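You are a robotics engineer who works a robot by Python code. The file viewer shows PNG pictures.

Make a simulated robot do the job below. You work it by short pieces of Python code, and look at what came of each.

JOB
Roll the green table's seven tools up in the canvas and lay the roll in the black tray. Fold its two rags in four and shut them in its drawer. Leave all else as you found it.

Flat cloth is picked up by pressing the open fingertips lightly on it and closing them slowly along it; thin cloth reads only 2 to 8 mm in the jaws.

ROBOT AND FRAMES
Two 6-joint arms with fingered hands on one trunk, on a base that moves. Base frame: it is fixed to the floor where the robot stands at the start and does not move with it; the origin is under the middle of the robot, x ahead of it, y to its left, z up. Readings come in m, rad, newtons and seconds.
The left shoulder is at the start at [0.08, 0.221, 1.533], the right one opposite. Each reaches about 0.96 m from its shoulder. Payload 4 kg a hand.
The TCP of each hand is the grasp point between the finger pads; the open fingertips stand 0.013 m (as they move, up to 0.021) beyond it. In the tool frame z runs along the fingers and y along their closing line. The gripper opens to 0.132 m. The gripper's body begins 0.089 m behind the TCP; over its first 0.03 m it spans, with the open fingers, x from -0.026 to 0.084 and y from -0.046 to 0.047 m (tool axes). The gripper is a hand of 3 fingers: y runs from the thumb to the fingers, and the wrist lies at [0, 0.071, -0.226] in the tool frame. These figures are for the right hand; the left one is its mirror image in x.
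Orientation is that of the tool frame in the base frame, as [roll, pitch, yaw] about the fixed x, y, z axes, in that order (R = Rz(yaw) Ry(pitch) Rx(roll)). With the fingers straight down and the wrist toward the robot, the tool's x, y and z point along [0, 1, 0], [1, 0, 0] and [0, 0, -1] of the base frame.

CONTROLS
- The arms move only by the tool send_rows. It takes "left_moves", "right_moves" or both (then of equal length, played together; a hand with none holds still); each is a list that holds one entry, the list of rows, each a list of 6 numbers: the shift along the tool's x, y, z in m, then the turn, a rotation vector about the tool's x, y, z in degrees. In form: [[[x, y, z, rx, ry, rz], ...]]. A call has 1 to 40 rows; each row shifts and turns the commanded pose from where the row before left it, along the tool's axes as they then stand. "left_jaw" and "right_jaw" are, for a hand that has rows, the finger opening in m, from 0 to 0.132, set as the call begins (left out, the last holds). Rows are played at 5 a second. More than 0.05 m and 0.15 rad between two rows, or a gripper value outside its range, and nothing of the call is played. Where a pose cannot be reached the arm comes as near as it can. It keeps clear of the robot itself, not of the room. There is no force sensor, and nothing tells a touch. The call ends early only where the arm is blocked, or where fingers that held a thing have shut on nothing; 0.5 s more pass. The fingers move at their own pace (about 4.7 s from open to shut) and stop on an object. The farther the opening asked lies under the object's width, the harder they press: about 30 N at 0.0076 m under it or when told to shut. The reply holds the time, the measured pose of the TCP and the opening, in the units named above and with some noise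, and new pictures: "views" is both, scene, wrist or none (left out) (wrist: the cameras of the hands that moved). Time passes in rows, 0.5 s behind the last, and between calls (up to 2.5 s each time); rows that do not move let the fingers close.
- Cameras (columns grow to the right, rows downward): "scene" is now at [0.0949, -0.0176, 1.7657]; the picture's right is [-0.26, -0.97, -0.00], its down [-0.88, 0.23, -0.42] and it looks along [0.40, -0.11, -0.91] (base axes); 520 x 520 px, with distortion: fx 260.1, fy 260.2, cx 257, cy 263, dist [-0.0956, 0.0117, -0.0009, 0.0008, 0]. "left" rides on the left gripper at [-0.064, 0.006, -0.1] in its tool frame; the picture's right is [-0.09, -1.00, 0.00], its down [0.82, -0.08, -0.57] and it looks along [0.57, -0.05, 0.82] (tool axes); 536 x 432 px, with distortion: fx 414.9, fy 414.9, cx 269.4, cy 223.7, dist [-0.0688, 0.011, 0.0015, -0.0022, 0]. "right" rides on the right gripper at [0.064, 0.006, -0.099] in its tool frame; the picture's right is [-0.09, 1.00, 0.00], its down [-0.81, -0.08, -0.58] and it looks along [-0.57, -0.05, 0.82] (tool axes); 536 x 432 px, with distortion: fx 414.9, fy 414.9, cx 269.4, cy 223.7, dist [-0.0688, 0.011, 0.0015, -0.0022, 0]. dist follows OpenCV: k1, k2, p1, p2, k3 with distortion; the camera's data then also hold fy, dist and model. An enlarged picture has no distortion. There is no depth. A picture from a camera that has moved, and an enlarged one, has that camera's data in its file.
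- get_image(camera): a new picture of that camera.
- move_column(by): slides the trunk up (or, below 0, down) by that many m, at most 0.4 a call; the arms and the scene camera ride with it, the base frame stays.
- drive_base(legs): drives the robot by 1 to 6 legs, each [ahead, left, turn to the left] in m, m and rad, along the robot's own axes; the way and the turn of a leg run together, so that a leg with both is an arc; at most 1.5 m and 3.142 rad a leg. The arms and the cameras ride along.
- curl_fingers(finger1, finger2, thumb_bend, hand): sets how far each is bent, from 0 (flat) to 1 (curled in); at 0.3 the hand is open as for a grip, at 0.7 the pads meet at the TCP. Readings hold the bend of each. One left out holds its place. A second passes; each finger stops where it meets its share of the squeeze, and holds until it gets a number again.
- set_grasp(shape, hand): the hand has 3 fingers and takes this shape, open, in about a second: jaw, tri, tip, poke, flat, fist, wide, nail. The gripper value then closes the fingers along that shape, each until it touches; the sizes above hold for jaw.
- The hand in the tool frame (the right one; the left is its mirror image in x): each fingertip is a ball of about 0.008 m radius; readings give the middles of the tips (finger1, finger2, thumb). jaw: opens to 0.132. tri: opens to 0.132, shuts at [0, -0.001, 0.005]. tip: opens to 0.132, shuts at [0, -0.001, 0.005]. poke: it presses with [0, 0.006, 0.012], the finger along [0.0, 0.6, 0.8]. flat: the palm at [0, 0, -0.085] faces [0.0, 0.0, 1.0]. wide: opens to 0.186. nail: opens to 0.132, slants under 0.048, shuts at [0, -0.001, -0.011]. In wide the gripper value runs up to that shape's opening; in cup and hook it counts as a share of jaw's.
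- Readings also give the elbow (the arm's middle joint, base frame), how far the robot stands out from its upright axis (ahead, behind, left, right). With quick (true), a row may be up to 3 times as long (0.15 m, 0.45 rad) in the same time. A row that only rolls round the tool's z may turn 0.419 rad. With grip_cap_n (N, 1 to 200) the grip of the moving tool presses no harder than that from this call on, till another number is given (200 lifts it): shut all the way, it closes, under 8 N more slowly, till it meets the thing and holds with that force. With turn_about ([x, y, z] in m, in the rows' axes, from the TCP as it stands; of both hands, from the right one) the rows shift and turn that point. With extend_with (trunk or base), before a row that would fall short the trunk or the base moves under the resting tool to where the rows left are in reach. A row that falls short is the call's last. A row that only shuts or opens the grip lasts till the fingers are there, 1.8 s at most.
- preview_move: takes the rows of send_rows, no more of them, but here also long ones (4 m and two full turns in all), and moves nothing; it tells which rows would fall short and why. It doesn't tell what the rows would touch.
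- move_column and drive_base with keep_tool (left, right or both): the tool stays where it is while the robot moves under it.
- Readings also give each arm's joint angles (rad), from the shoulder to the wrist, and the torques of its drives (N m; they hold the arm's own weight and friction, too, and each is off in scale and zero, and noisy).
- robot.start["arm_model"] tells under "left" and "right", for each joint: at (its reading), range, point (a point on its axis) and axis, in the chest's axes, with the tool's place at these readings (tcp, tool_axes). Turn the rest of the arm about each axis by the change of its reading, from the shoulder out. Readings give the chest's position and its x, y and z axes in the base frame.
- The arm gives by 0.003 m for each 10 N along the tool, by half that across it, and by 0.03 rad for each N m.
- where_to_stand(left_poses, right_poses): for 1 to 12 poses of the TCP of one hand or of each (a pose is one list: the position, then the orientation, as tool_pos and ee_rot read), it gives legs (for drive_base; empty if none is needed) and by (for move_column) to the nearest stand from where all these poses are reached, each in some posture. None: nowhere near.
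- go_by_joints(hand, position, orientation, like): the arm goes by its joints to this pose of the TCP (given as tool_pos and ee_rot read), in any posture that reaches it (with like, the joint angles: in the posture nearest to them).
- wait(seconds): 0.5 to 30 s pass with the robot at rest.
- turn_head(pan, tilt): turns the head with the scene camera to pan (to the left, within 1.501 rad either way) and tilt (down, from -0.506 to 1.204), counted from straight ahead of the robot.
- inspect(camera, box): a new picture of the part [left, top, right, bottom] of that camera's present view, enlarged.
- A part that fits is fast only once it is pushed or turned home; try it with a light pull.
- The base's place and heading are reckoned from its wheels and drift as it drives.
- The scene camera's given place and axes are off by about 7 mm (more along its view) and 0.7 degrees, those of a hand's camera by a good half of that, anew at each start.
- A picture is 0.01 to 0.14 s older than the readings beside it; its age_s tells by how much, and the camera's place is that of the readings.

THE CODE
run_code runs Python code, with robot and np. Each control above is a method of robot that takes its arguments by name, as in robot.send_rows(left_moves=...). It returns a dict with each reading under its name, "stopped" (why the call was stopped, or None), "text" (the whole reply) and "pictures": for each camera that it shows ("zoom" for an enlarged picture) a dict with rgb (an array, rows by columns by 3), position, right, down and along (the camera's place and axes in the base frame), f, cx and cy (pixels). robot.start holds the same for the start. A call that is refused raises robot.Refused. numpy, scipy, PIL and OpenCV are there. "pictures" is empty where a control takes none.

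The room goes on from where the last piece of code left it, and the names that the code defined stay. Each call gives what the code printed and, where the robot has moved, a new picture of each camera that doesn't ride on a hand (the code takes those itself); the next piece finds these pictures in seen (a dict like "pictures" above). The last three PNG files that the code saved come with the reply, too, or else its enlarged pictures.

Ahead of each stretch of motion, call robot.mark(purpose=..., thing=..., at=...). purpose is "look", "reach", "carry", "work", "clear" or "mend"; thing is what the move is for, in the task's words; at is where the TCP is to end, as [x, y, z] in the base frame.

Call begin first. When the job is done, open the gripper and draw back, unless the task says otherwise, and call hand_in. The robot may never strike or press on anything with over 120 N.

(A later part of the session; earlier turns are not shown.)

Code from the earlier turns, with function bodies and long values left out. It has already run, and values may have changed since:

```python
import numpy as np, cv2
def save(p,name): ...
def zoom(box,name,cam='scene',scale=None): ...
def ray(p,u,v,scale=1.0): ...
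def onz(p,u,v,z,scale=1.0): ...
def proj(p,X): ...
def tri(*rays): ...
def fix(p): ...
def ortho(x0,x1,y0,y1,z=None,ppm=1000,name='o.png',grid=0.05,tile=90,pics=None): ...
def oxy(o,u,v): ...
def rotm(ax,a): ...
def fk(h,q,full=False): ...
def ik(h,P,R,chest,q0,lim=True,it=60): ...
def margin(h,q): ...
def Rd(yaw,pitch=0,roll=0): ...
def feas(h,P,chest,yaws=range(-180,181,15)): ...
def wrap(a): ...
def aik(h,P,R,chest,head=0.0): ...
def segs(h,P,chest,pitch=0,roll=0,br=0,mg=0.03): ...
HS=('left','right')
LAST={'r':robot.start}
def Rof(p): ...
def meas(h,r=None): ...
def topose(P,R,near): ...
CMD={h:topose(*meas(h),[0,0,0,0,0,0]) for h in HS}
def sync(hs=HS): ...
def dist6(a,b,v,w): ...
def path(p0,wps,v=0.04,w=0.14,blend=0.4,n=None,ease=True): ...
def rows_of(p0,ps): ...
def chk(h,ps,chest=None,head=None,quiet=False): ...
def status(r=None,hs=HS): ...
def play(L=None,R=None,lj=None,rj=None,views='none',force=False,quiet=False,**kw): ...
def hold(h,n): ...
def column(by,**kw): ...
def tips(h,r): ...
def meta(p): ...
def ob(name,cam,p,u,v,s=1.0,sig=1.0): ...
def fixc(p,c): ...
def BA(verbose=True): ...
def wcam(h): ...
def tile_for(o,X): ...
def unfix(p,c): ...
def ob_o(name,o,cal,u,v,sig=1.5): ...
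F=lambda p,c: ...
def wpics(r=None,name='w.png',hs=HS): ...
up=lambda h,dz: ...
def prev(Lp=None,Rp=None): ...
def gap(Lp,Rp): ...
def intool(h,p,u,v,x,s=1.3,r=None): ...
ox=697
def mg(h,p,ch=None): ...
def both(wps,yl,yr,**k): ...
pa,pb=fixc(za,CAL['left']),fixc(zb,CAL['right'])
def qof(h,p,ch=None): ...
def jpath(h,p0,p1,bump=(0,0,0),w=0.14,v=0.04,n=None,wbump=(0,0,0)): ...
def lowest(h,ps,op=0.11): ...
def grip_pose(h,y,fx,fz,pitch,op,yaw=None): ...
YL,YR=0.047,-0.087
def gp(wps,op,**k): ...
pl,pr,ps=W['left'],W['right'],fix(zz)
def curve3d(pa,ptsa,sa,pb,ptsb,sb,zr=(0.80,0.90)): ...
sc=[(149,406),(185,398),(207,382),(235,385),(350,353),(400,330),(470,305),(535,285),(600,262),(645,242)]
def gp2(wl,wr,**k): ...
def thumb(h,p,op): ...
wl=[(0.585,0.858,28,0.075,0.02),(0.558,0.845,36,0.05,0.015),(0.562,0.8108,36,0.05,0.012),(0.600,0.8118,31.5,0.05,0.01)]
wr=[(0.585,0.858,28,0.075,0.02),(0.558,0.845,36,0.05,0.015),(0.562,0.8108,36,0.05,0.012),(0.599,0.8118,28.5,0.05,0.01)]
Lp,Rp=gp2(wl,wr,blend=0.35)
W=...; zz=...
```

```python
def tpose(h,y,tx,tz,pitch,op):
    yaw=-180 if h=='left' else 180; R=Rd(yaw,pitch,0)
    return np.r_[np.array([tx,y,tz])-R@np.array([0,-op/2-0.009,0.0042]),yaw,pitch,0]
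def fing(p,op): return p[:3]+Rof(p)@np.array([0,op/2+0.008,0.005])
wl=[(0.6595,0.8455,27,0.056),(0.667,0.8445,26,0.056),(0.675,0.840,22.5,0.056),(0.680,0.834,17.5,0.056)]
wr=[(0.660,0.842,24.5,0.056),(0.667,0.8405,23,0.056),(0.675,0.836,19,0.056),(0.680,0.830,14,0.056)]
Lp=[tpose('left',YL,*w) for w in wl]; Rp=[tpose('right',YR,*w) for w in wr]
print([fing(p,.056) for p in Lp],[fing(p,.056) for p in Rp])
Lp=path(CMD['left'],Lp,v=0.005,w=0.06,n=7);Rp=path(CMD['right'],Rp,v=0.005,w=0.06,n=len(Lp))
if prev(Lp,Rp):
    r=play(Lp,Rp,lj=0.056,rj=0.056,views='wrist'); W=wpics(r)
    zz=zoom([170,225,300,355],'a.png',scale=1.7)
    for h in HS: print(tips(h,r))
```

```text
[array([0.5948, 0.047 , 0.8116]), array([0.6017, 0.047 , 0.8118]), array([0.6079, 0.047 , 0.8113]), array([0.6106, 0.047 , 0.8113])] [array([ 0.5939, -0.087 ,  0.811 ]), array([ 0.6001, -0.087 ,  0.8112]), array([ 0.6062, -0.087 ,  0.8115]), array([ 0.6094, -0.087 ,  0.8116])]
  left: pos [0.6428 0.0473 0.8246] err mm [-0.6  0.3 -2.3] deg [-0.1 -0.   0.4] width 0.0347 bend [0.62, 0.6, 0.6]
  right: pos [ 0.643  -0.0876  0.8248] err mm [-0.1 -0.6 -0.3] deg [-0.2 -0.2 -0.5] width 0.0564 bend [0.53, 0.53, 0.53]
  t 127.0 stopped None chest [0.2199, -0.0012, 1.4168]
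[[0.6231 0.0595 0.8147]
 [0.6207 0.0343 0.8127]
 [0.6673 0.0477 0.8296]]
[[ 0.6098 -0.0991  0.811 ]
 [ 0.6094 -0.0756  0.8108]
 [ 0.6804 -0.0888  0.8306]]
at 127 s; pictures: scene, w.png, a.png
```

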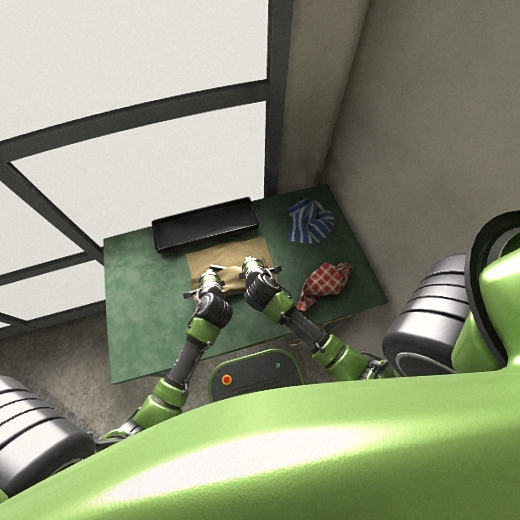

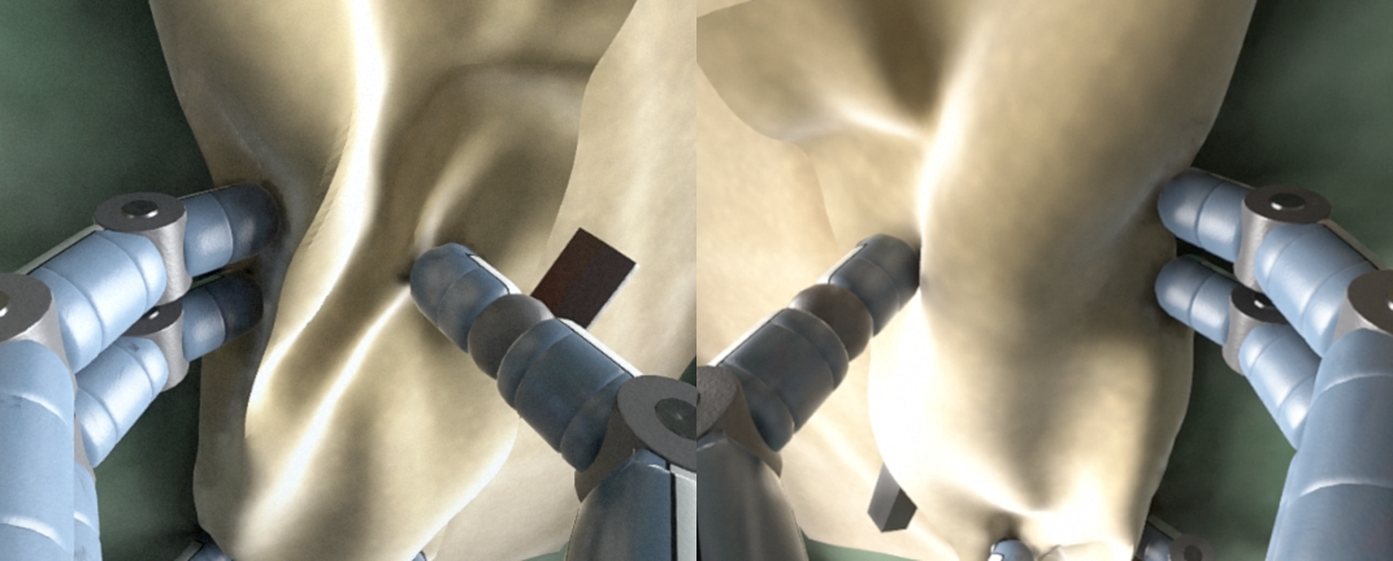

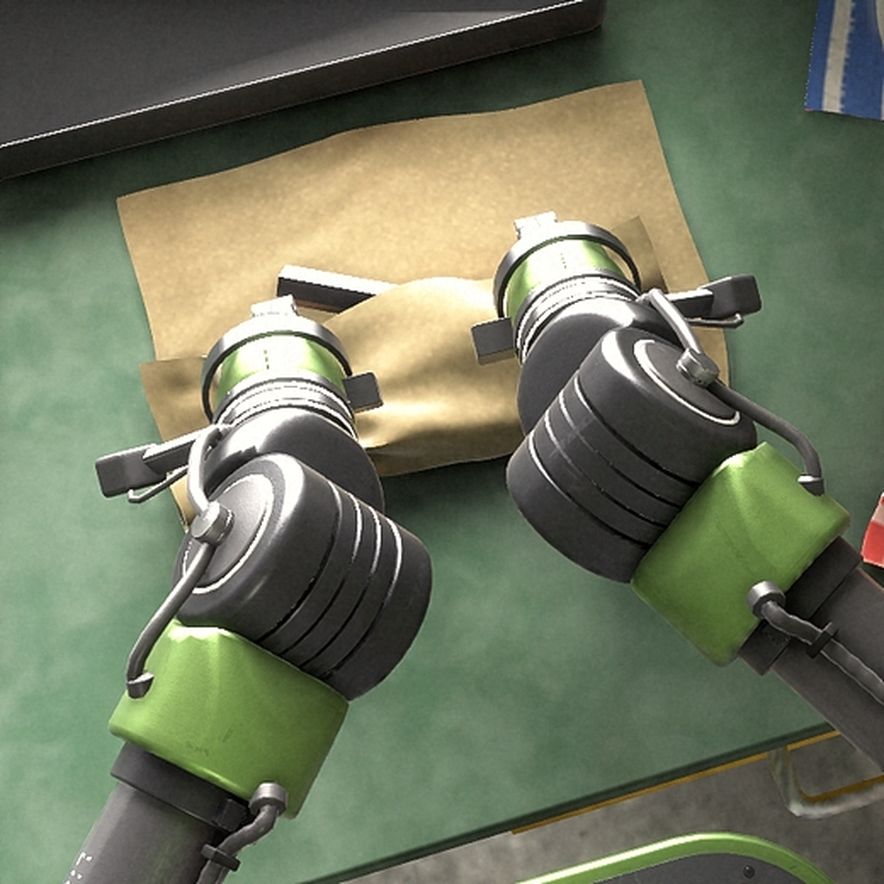

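```python
pl,pr,ps=W['left'],W['right'],fix(zz)
print('end far/top',tri(ray(pl,636,263,1.3),ray(ps,285,266,1.7)))
print('end near',tri(ray(pl,581,228,1.3),ray(ps,277,293,1.7)))
print('end centre',tri(ray(pl,608,246,1.3),ray(ps,280,279,1.7),ray(pr,891-ox,520,1.3)))
for z in (0.815,0.825): print(z,onz(ps,385,291,z,1.7),onz(pl,560,310,z,1.3),onz(pr,895-ox,475,z,1.3))
print('far corners',onz(ps,117,198,0.805,1.7),onz(ps,640,80,0.804,1.7))
print(LAST['r']['text'])
za=zoom([300,60,536,380],'a.png',cam='left',scale=1.5)
zb=zoom([0,150,300,432],'b.png',cam='right',scale=1.5)
zc=zoom([205,255,255,305],'c.png',scale=1.5)
```

```text
end far/top (array([0.7351, 0.0431, 0.8217]), [0.0007673617277542192, 0.0007673617277543209])
end near (array([0.7241, 0.0498, 0.81  ]), [0.0031775707720139304, 0.0031775707720139686])
end centre (array([0.7261, 0.0478, 0.8196]), [0.002198893064917034, 0.003495093322757024, 0.0017593617825095052])
0.815 [ 0.7103 -0.0047  0.815 ] [0.7196 0.0224 0.815 ] [0.7169 0.0215 0.815 ]
0.825 [ 0.7056 -0.0049  0.825 ] [0.7089 0.0314 0.825 ] [0.7071 0.0054 0.825 ]
far corners [0.8103 0.1269 0.805 ] [ 0.8062 -0.1746  0.804 ]
time: 127.0
left_tool_pos: [0.6428, 0.0473, 0.8246]
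left_ee_rot: [-2.836, -0.002, -1.563]
left_gripper_width: 0.0347
left_shape: jaw
left_bend: [0.62, 0.6, 0.6]
left_fingertips: [[-0.0124, 0.0217, 0.0035], [0.0128, 0.0248, 0.0047], [-0.0002, -0.0249, 0.0026]]
left_joint angles: [-0.695, -0.295, 0.0, 1.894, -0.773, -0.89, -2.162]
left_joint torques: [0.84, 3.05, 0.06, 4.94, -0.46, 0.16, 0.1]
left_elbow: [0.244, 0.266, 1.047]
right_tool_pos: [0.643, -0.0876, 0.8248]
right_ee_rot: [-2.894, -0.003, -1.579]
right_gripper_width: 0.0564
right_shape: jaw
right_bend: [0.53, 0.53, 0.53]
right_fingertips: [[0.0117, 0.0355, 0.0053], [-0.0118, 0.0361, 0.0053], [0.0009, -0.0377, 0.0036]]
right_joint angles: [-0.555, -0.33, 0.0, 1.943, -0.616, -0.85, -2.353]
right_joint torques: [-0.26, 2.71, -0.09, 5.56, -0.56, 0.4, -0.05]
right_elbow: [0.227, -0.267, 1.05]
left joints allow a turn about the tool's z of: [0.524, -0.698]
right joints allow a turn about the tool's z of: [1.745, -0.349]
trunk travel left (down, up): [-0.669, 0.171]
robot x, y, heading: [0.2203, -0.0039, -0.0]
stands out: [0.48, 0.29, 0.34, 0.34]
chest position: [0.2199, -0.0012, 1.4168]
chest axes: [[1.0, 0.0003, -0.0002], [-0.0003, 1.0, 0.0001], [0.0002, -0.0001, 1.0]]
head pan, tilt: [-0.26, 1.14]
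at 130 s; pictures: a.png, b.png, c.png
```

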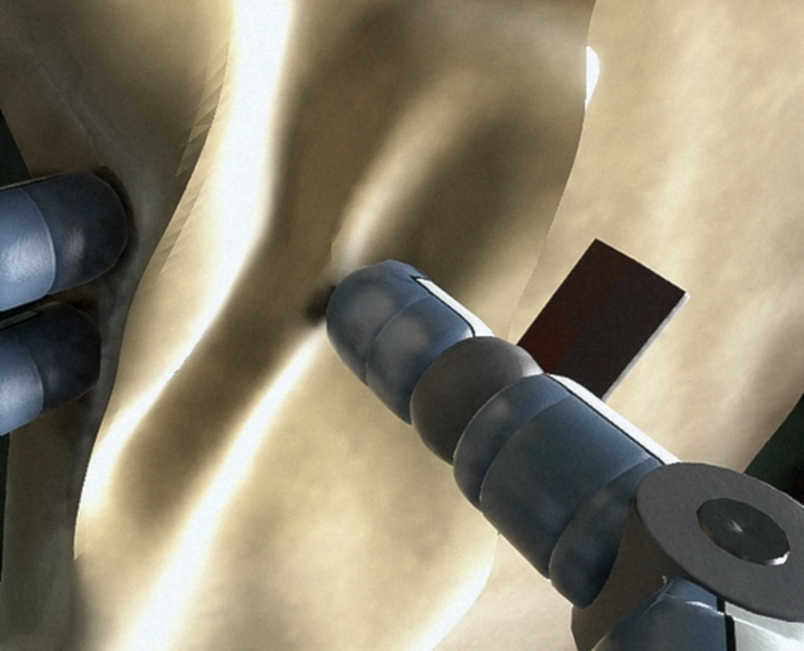

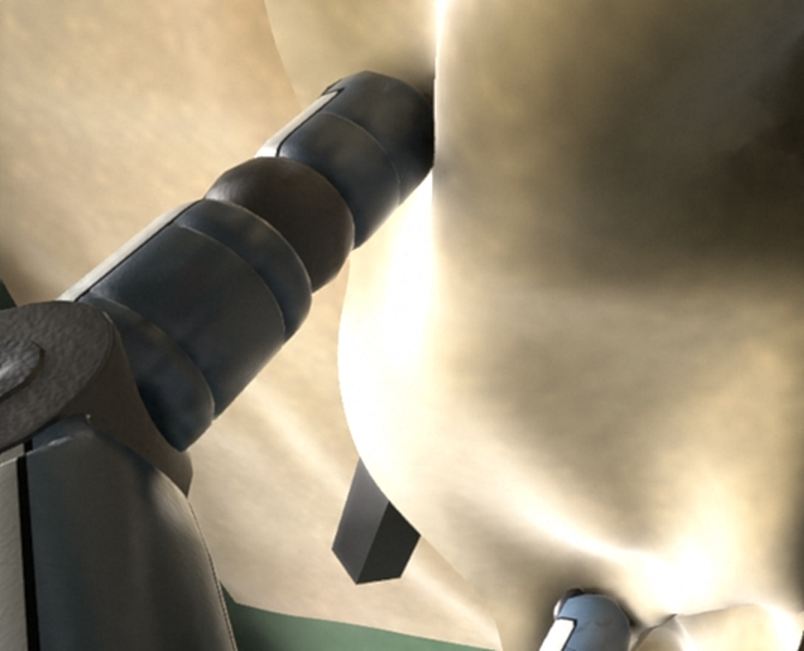

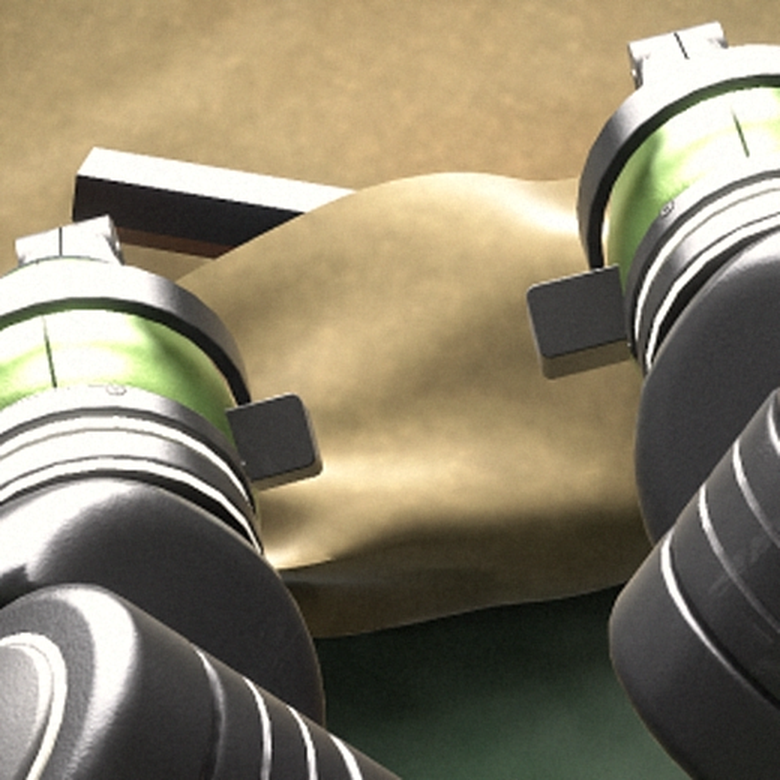

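```python
robot.mark(purpose='mend',thing='black hex tool',at=[0.68,0.034,0.824])
a=grip_pose('left',0.040,0.610,0.813,20,0.085); b=grip_pose('left',0.034,0.613,0.814,15,0.118); c=grip_pose('left',0.034,0.613,0.821,-2.2,0.118)
print(thumb('left',b,0.118),thumb('left',c,0.118))
Lp=hold('left',1)+path(CMD['left'],[a,b],v=0.009,ease=False)+path(b,[c],w=0.07)
print(len(Lp))
if prev(Lp):
    r=play(Lp,lj=0.118,views='wrist'); W=wpics(r); print(tips('left',r))
    zz=zoom([170,225,300,355],'a.png',scale=1.7)
```

```text
[0.7432 0.034  0.8497] [0.7479 0.034  0.8166]
12
  left: pos [0.6798 0.0336 0.8236] err mm [-0.3 -0.4  0.2] deg [-0.   0.   0.3] width 0.1181 bend [0.34, 0.34, 0.34]
  t 134.9 stopped None chest [0.2212, -0.0013, 1.4168]
[[0.613  0.0456 0.8218]
 [0.6125 0.0211 0.8208]
 [0.748  0.0345 0.8168]]
at 135 s; pictures: scene, w.png, a.png
```

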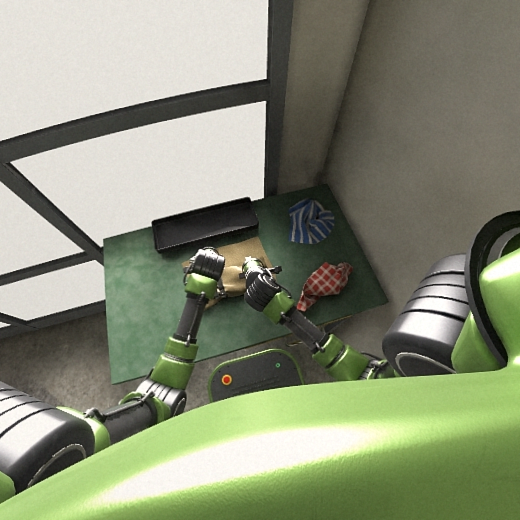

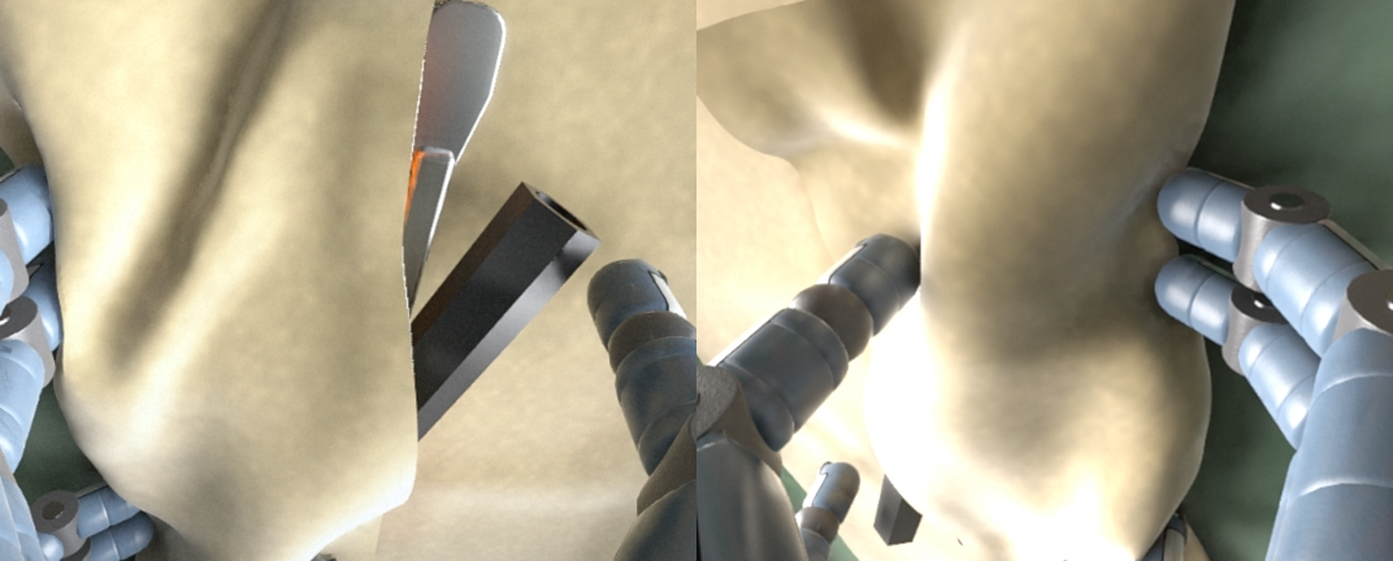

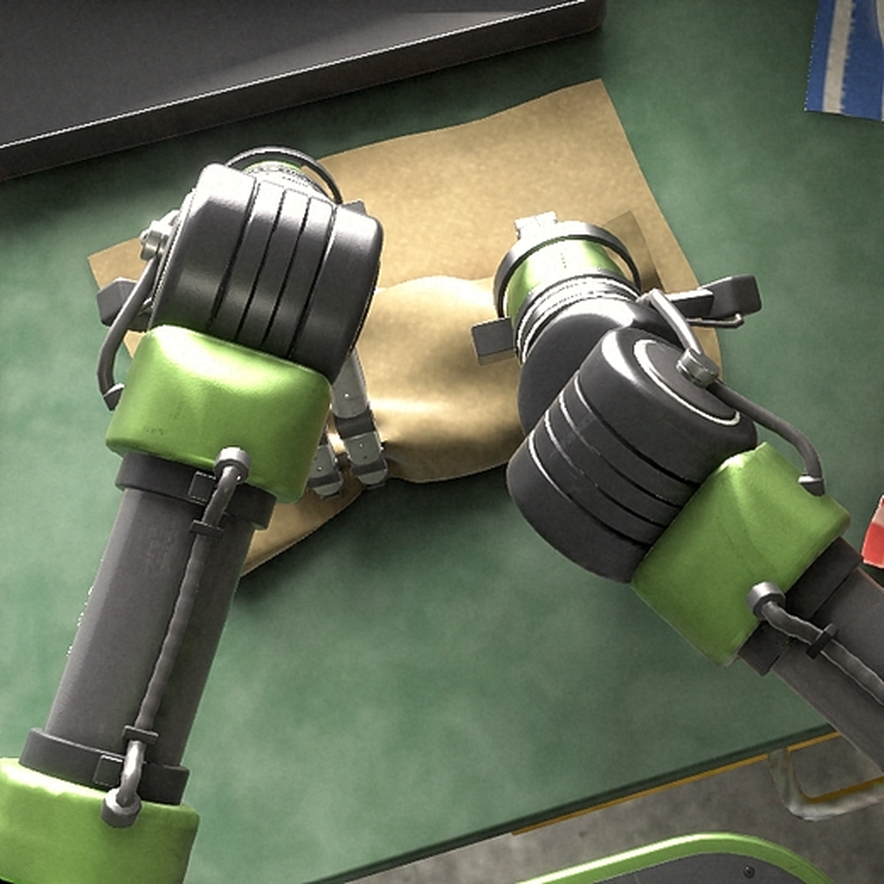

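```python
ps=fix(zz); pl=W['left']
print('far corners',onz(ps,88,257,0.805,1.7),onz(ps,600,80,0.804,1.7),'spoon',onz(pl,470,20,0.81,1.3),onz(pl,435,152,0.812,1.3),'black',onz(pl,562,210,0.818,1.3))
r=robot.curl_fingers(thumb_bend=0.64,hand='left'); LAST['r']=r; status(); print(tips('left',r))
W=wpics(None); zz=zoom([170,225,300,355],'a.png',scale=1.7)
```

```text
far corners [0.7788 0.1476 0.805 ] [ 0.8127 -0.1524  0.804 ] spoon [0.6994 0.0887 0.81  ] [0.6972 0.0624 0.812 ] black [0.7258 0.0551 0.818 ]
  left: pos [0.68   0.0337 0.8235] err mm [-0.1 -0.3  0.1] deg [-0.   0.1  0.3] width 0.0688 bend [0.34, 0.34, 0.65]
  right: pos [ 0.6438 -0.0872  0.8244] err mm [ 0.7 -0.2 -0.7] deg [-0.2 -0.2 -0.5] width 0.0564 bend [0.53, 0.53, 0.53]
  t 136.2 stopped None chest [0.2214, -0.0013, 1.4167]
[[0.6132 0.0457 0.8217]
 [0.6127 0.0212 0.8208]
 [0.6959 0.0336 0.8202]]
at 137 s; pictures: scene, w.png, a.png
```

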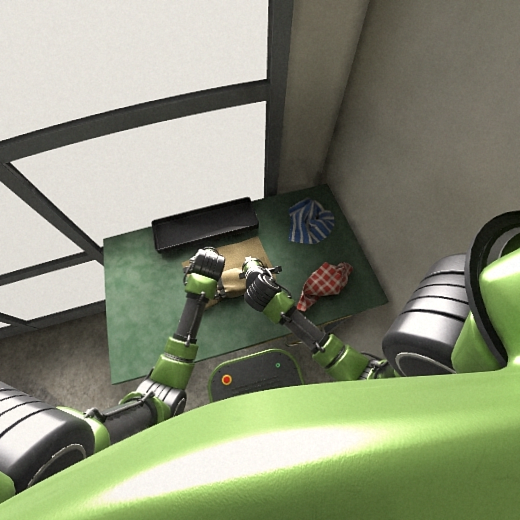

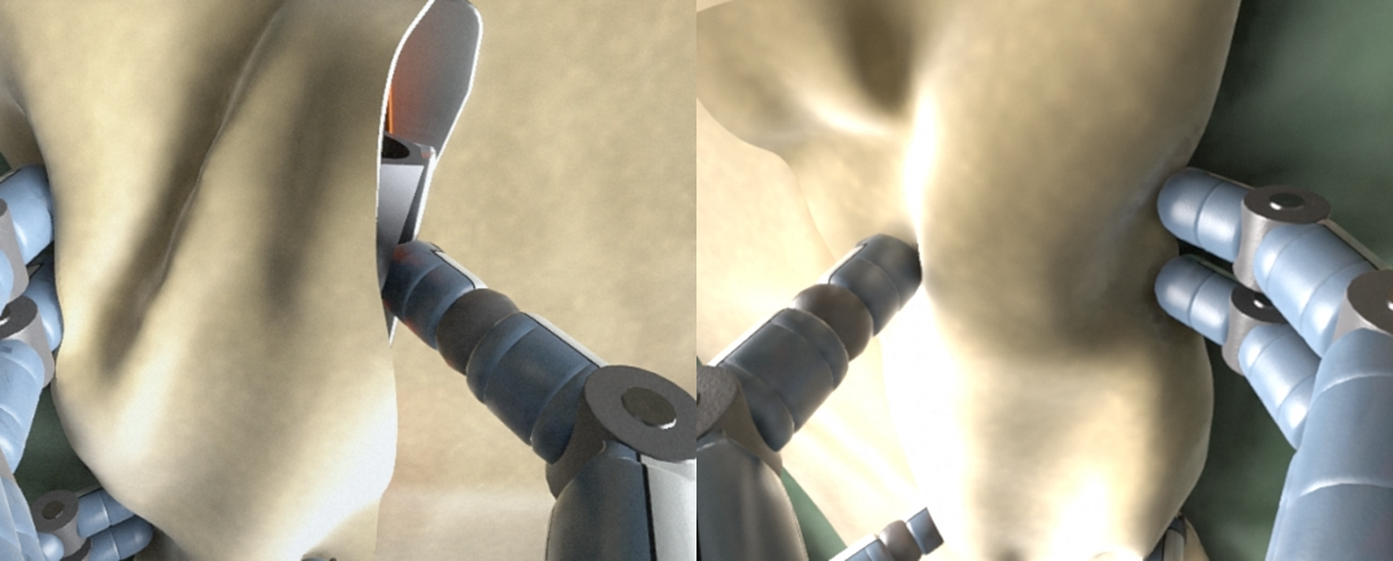

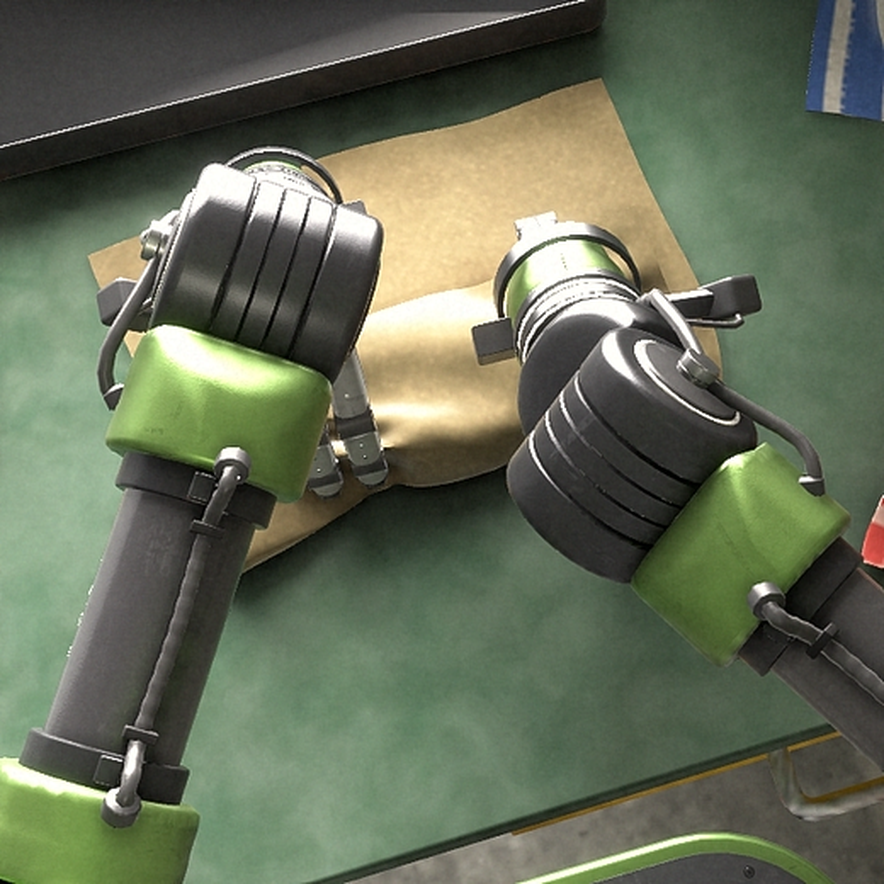

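```python
def digits(h,r=None):
    r=r or LAST['r']; T=np.array(r[h+'_fingertips']); return T[:2].mean(0)*[0,1,1],T[2]*[0,1,1]
def fpose(h,y,fx,fz,pitch,ft):
    yaw=-180 if h=='left' else 180; R=Rd(yaw,pitch,0); return np.r_[np.array([fx,y,fz])-R@ft,yaw,pitch,0]
def curl(h,**k):
    r=robot.curl_fingers(hand=h,**k); LAST['r']=r; print(' ',h,r[h+'_bend'],np.round(tips(h,r),4).tolist()); return r
robot.mark(purpose='mend',thing='canvas flap',at=[0.66,0.04,0.85])
curl('left',thumb_bend=0.53)
ft,tt=digits('left')
Lp=path(CMD['left'],[fpose('left',0.040,0.613,0.817,50,ft)])
if prev(Lp):
    r=play(Lp); curl('left',thumb_bend=0.70); W=wpics(None); zz=zoom([170,225,300,355],'a.png',scale=1.7)
```

```text
left [0.34, 0.34, 0.53] [[0.6131, 0.0456, 0.8217], [0.6126, 0.0211, 0.8208], [0.7165, 0.0336, 0.8179]]
  left: pos [0.6511 0.0402 0.8715] err mm [-1.1  0.2  0.1] deg [0.1 0.3 0.2] width 0.0896 bend [0.34, 0.34, 0.53]
  t 140.0 stopped None chest [0.2205, -0.001, 1.4168]
  left [0.34, 0.34, 0.7] [[0.6116, 0.0524, 0.818], [0.6105, 0.0286, 0.8164], [0.6607, 0.04, 0.8766]]
at 141 s; pictures: scene, w.png, a.png
```

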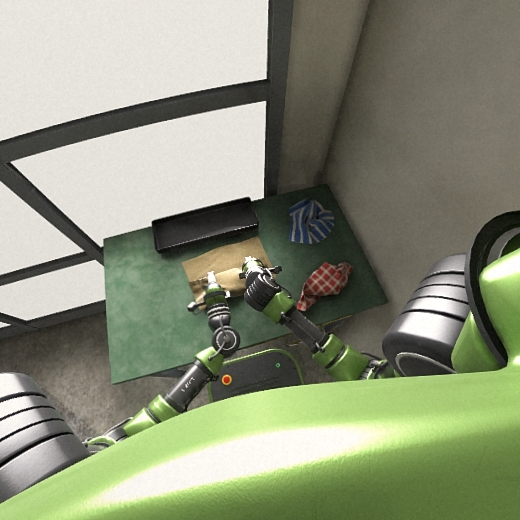

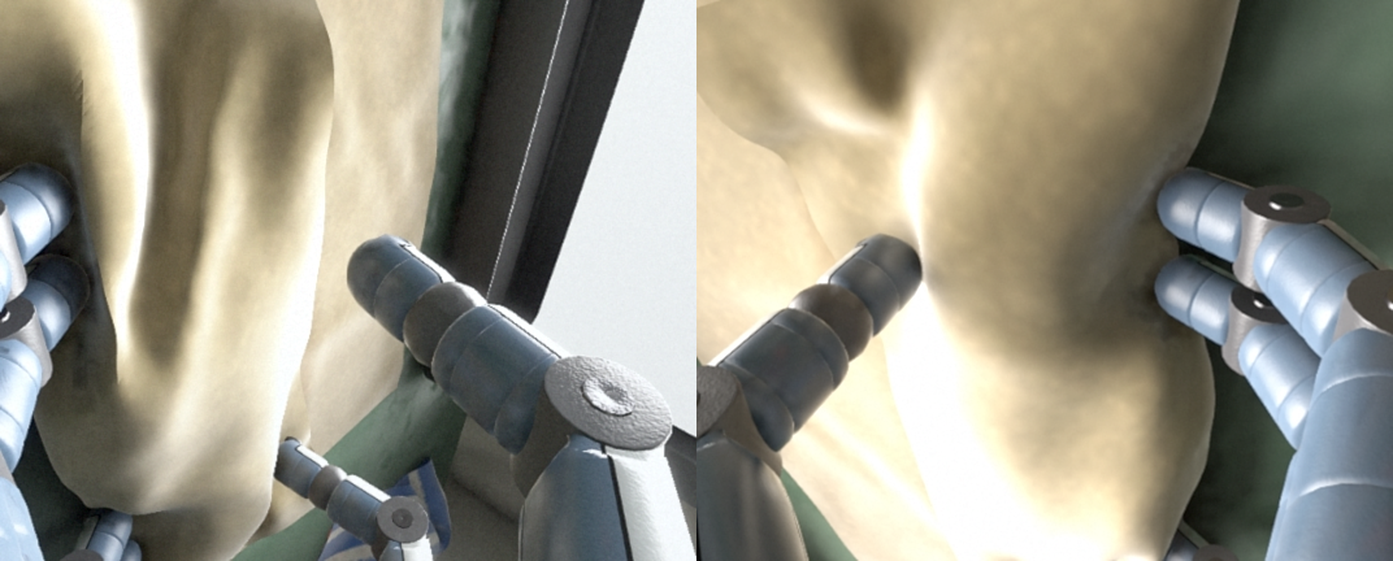

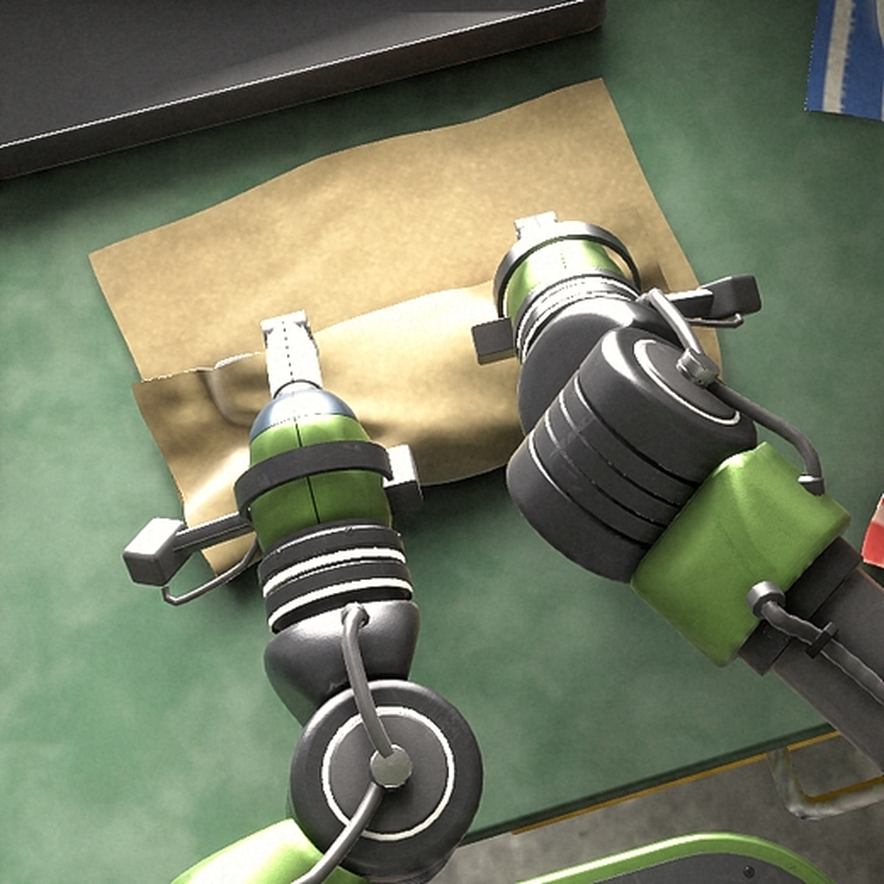

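```python
robot.mark(purpose='mend',thing='canvas flap',at=[0.70,0.112,0.85])
Lp=path(CMD['left'],[CMD['left']+[-0.012,0.012,0.04,0,-10,0]],v=0.02,ease=False)
play(Lp,quiet=True)
Lp=path(CMD['left'],[tpose('left',0.112,0.735,0.845,-20,0.04)])
print(fing(Lp[-1],0.04),[np.round(fing(p,0.06),3) for p in Lp])
if prev(Lp):
    r=play(Lp,lj=0.04); W=wpics(None); zz=zoom([170,225,300,355],'a.png',scale=1.7)
```

```text
[0.6812 0.112  0.8637] [array([0.617, 0.056, 0.882]), array([0.622, 0.063, 0.879]), array([0.628, 0.071, 0.877]), array([0.635, 0.078, 0.875]), array([0.642, 0.086, 0.873]), array([0.65 , 0.093, 0.871]), array([0.658, 0.101, 0.87 ]), array([0.667, 0.108, 0.868]), array([0.672, 0.112, 0.867])]
  left: pos [0.7084 0.1123 0.8592] err mm [-0.8  0.3  0.3] deg [-0.1  0.2  0.2] width 0.0412 bend [0.58, 0.58, 0.57]
  t 145.0 stopped None chest [0.2216, -0.0011, 1.4168]
at 145 s; pictures: scene, w.png, a.png
```

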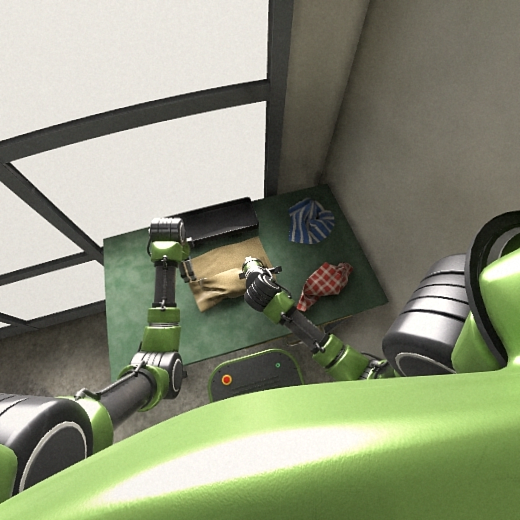

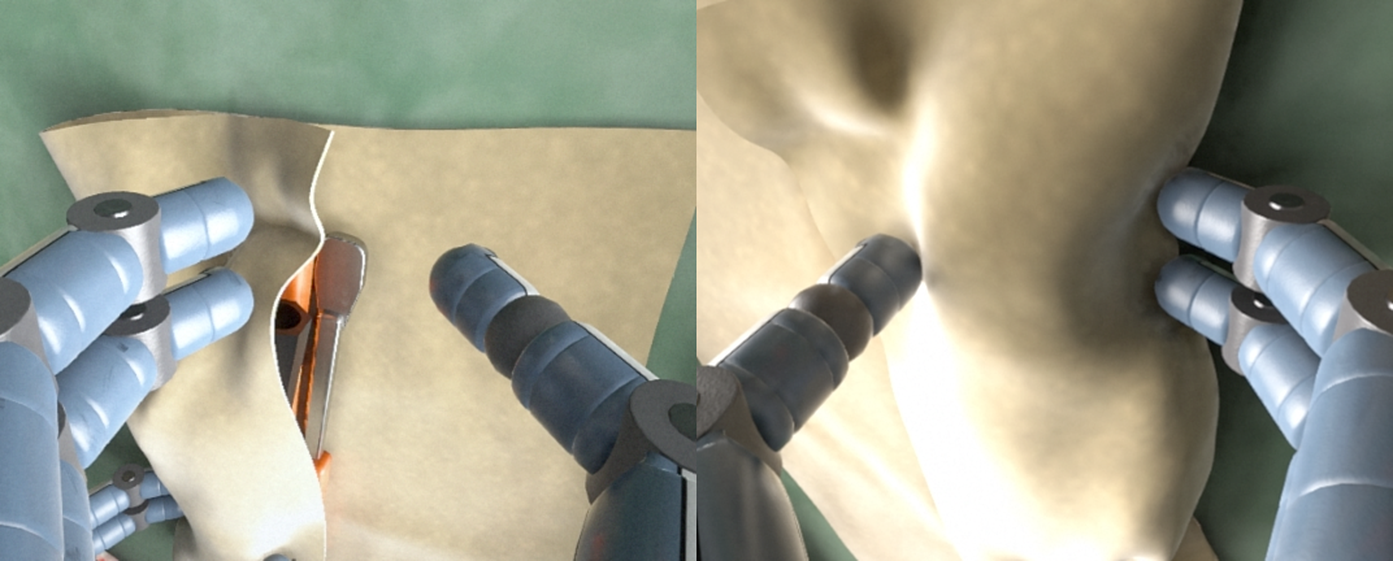

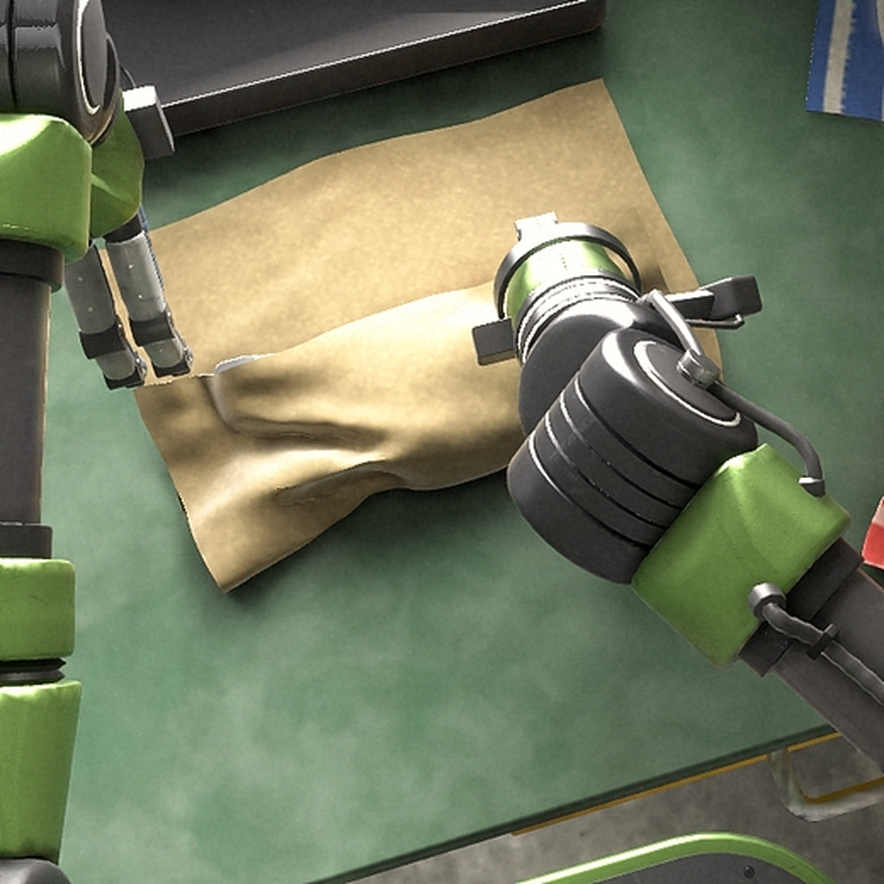

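```python
pl,pr,ps=W['left'],W['right'],fix(zz)
print('corner',tri(ray(pl,333,131,1.3),ray(ps,134,388,1.7)))
print('groove',tri(ray(pl,324,238,1.3),ray(ps,214,374,1.7)))
print('fold',tri(ray(pl,40,133,1.3),ray(ps,225,594,1.7)))
print('spoon',onz(pl,340,236,0.81,1.3),'black',onz(pl,288,318,0.823,1.3))
sc=[(134,388),(214,374),(262,357),(330,330),(400,303),(490,283)]
print(curve3d(pl,[(314,195),(273,310),(280,375),(305,440),(325,520)],1.3,ps,sc,1.7))
print('bottom side edge',onz(pl,500,128,0.804,1.3),onz(pl,350,126,0.804,1.3))
print('fold line',[onz(ps,u,v,0.812,1.7) for u,v in [(300,550),(375,492),(430,491),(505,472)]])
```

```text
corner (array([0.6897, 0.1325, 0.82  ]), [0.00013003916828286774, 0.00013003916828297412])
groove (array([0.688 , 0.0933, 0.813 ]), [0.001684062225086186, 0.0016840622250862056])
fold (array([0.5727, 0.1069, 0.8122]), [0.0005845200766170226, 0.0005845200766170076])
spoon [0.6913 0.0952 0.81  ] black [0.6801 0.0666 0.823 ]
[[ 0.6868  0.1141  0.8235  0.4175]
 [ 0.6806  0.0787  0.8355  0.4098]
 [ 0.6838  0.0529  0.836   0.6695]
 [ 0.6917  0.0158  0.829   0.6162]
 [ 0.6999 -0.0524  0.8165  0.4539]]
bottom side edge [0.7319 0.1378 0.804 ] [0.6891 0.1292 0.804 ]
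fold line [array([0.5846, 0.0672, 0.812 ]), array([0.6041, 0.0244, 0.812 ]), array([ 0.5972, -0.0027,  0.812 ]), array([ 0.5968, -0.042 ,  0.812 ])]
at 145 s; pictures: none, as the robot has not moved
```

```python
robot.mark(purpose='mend',thing='canvas flap',at=[0.655,0.118,0.828])
Lp=path(CMD['left'],[tpose('left',0.118,0.715,0.8135,-25,0.04),tpose('left',0.118,0.677,0.8128,-25,0.04)],v=0.012)
if prev(Lp):
    r=play(Lp)
    Lp=path(CMD['left'],[CMD['left']+[0.016,0,-0.003,0,0,0]],n=5,ease=False)
    r=play(Lp,lj=0.0,grip_cap_n=7,views='wrist'); W=wpics(r,'w0.png')
```

```text
left: pos [0.6527 0.1181 0.8293] err mm [0.2 0.1 0.4] deg [ 0.  -0.3  0.2] width 0.0412 bend [0.58, 0.58, 0.57]
  t 146.9 stopped None chest [0.2213, -0.0011, 1.4168]
  left: pos [0.6686 0.1179 0.8261] err mm [ 0.1 -0.1  0.2] deg [ 0.  -0.2  0.2] width 0.0071 bend [0.69, 0.69, 0.67]
  t 148.4 stopped None chest [0.2216, -0.0011, 1.4168]
at 148 s; pictures: scene, w0.png
```

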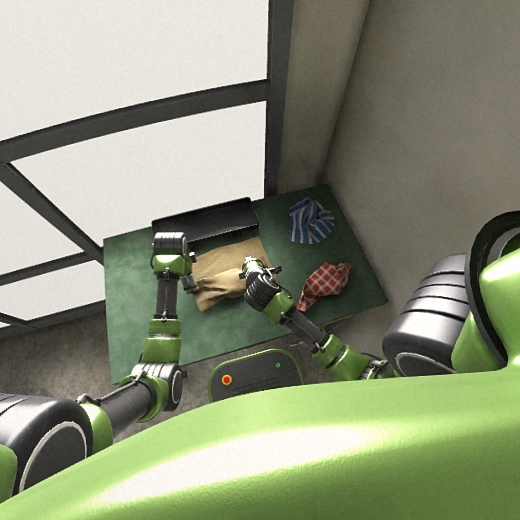

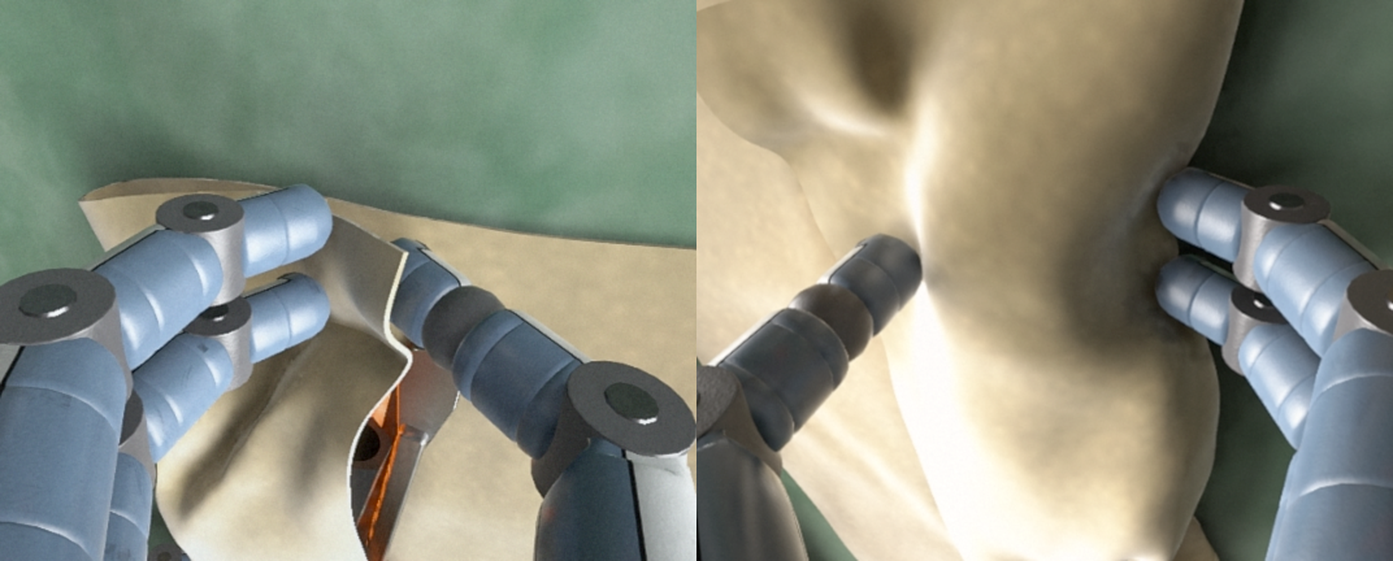

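```python
Lp=hold('left',3)+path(CMD['left'],[CMD['left']+[0.03,0.002,0.002,0,-3,0],CMD['left']+[0.062,0.003,-0.007,0,-12,0]],v=0.012)
if prev(Lp):
    r=play(Lp,lj=0.0,grip_cap_n=12,views='wrist'); W=wpics(r); zz=zoom([170,225,300,355],'a.png',scale=1.7)
```

```text
left: pos [0.7297 0.1208 0.8191] err mm [-0.8 -0.2  0.2] deg [-0.2  0.1  0.2] width 0.0 bend [0.72, 0.71, 0.7]
  t 151.8 stopped None chest [0.2219, -0.0013, 1.4168]
at 152 s; pictures: scene, w.png, a.png
```

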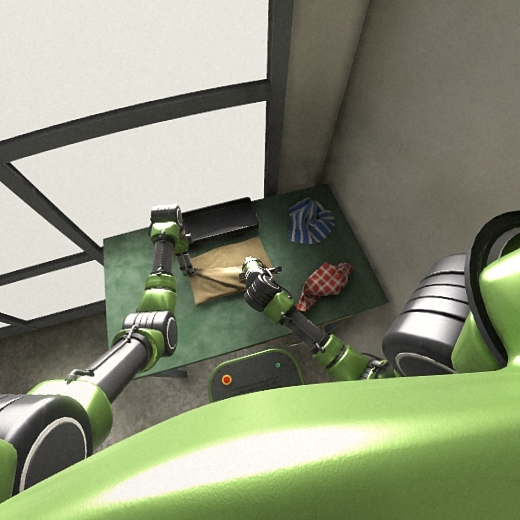

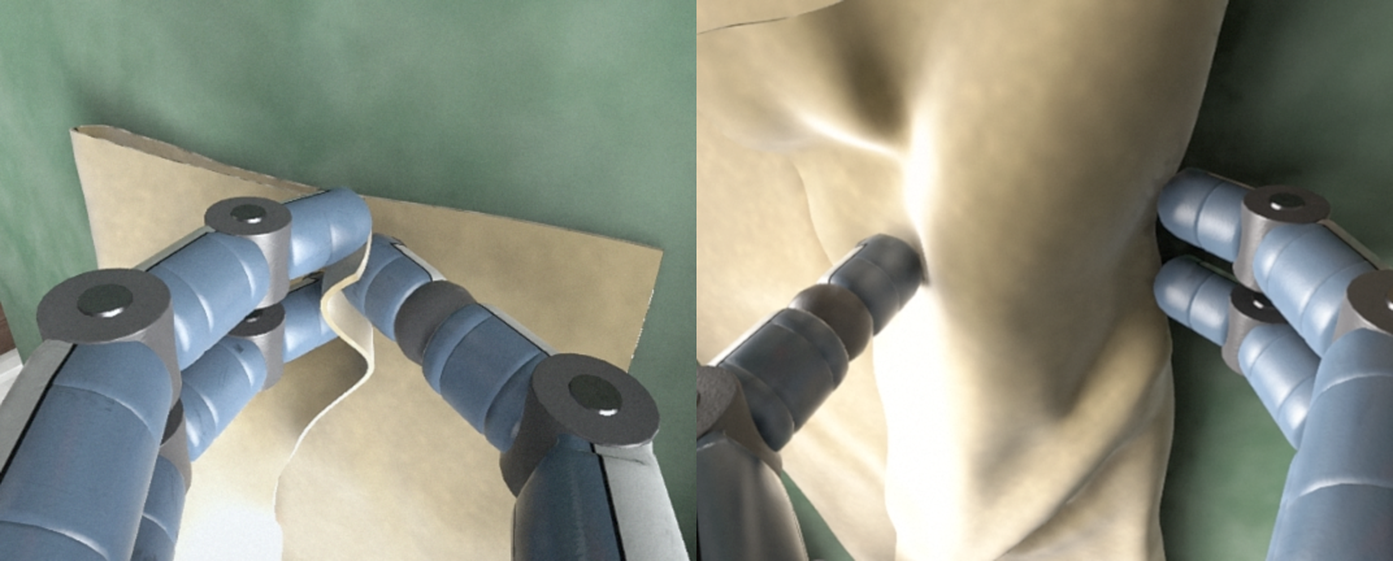

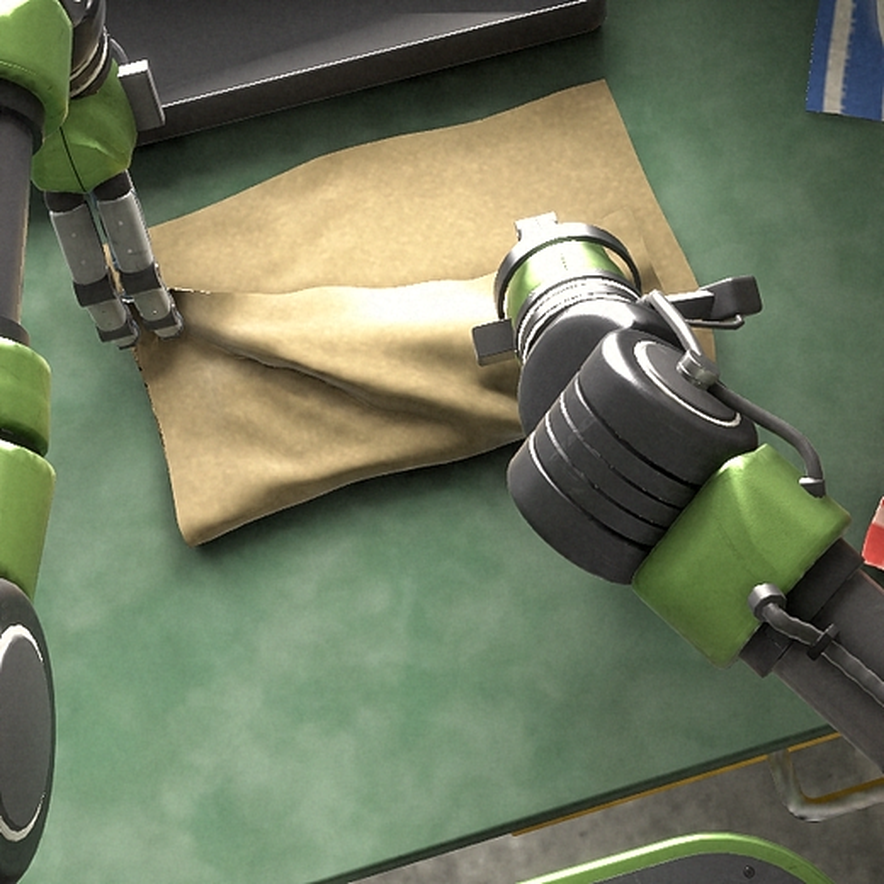

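```python
robot.mark(purpose='clear',thing='canvas flap',at=[0.76,0.12,0.84])
Lp=[CMD['left']+[0.002,0,0.005,0,2,0],CMD['left']+[0.005,0,0.008,0,4,0],CMD['left']+[0.01,0,0.008,0,6,0]]
Lp+=path(Lp[-1],[Lp[-1]+[0.02,0,0.0,0,3,0]],v=0.012,ease=False)
play(Lp,lj=0.026,quiet=True)
robot.mark(purpose='reach',thing='canvas with the tools',at=[0.64,0.05,0.86])
YL=0.052
Lp=path(CMD['left'],[CMD['left']+[-0.005,0,0.045,0,8,0],grip_pose('left',YL,0.575,0.862,12,0.118)])
print([np.round(fing(p,0.1)[2],3) for p in Lp],[np.round(thumb('left',p,0.1)[2],3) for p in Lp])
if gap(Lp,hold('right',1))>-0.005 and prev(Lp):
    r=play(Lp,lj=0.118); W=wpics(None); zz=zoom([170,225,300,355],'a.png',scale=1.7)
```

```text
[np.float64(0.864), np.float64(0.884), np.float64(0.881), np.float64(0.876), np.float64(0.871), np.float64(0.866), np.float64(0.864)] [np.float64(0.815), np.float64(0.848), np.float64(0.858), np.float64(0.867), np.float64(0.876), np.float64(0.885), np.float64(0.889)]
  hands gap min 0.021 at row 6
  left: pos [0.6398 0.0526 0.8814] err mm [0.3 0.6 0.6] deg [0.1 0.1 0.5] width 0.1197 bend [0.34, 0.34, 0.34]
  t 155.2 stopped None chest [0.221, -0.0011, 1.4168]
at 155 s; pictures: scene, w.png, a.png
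```

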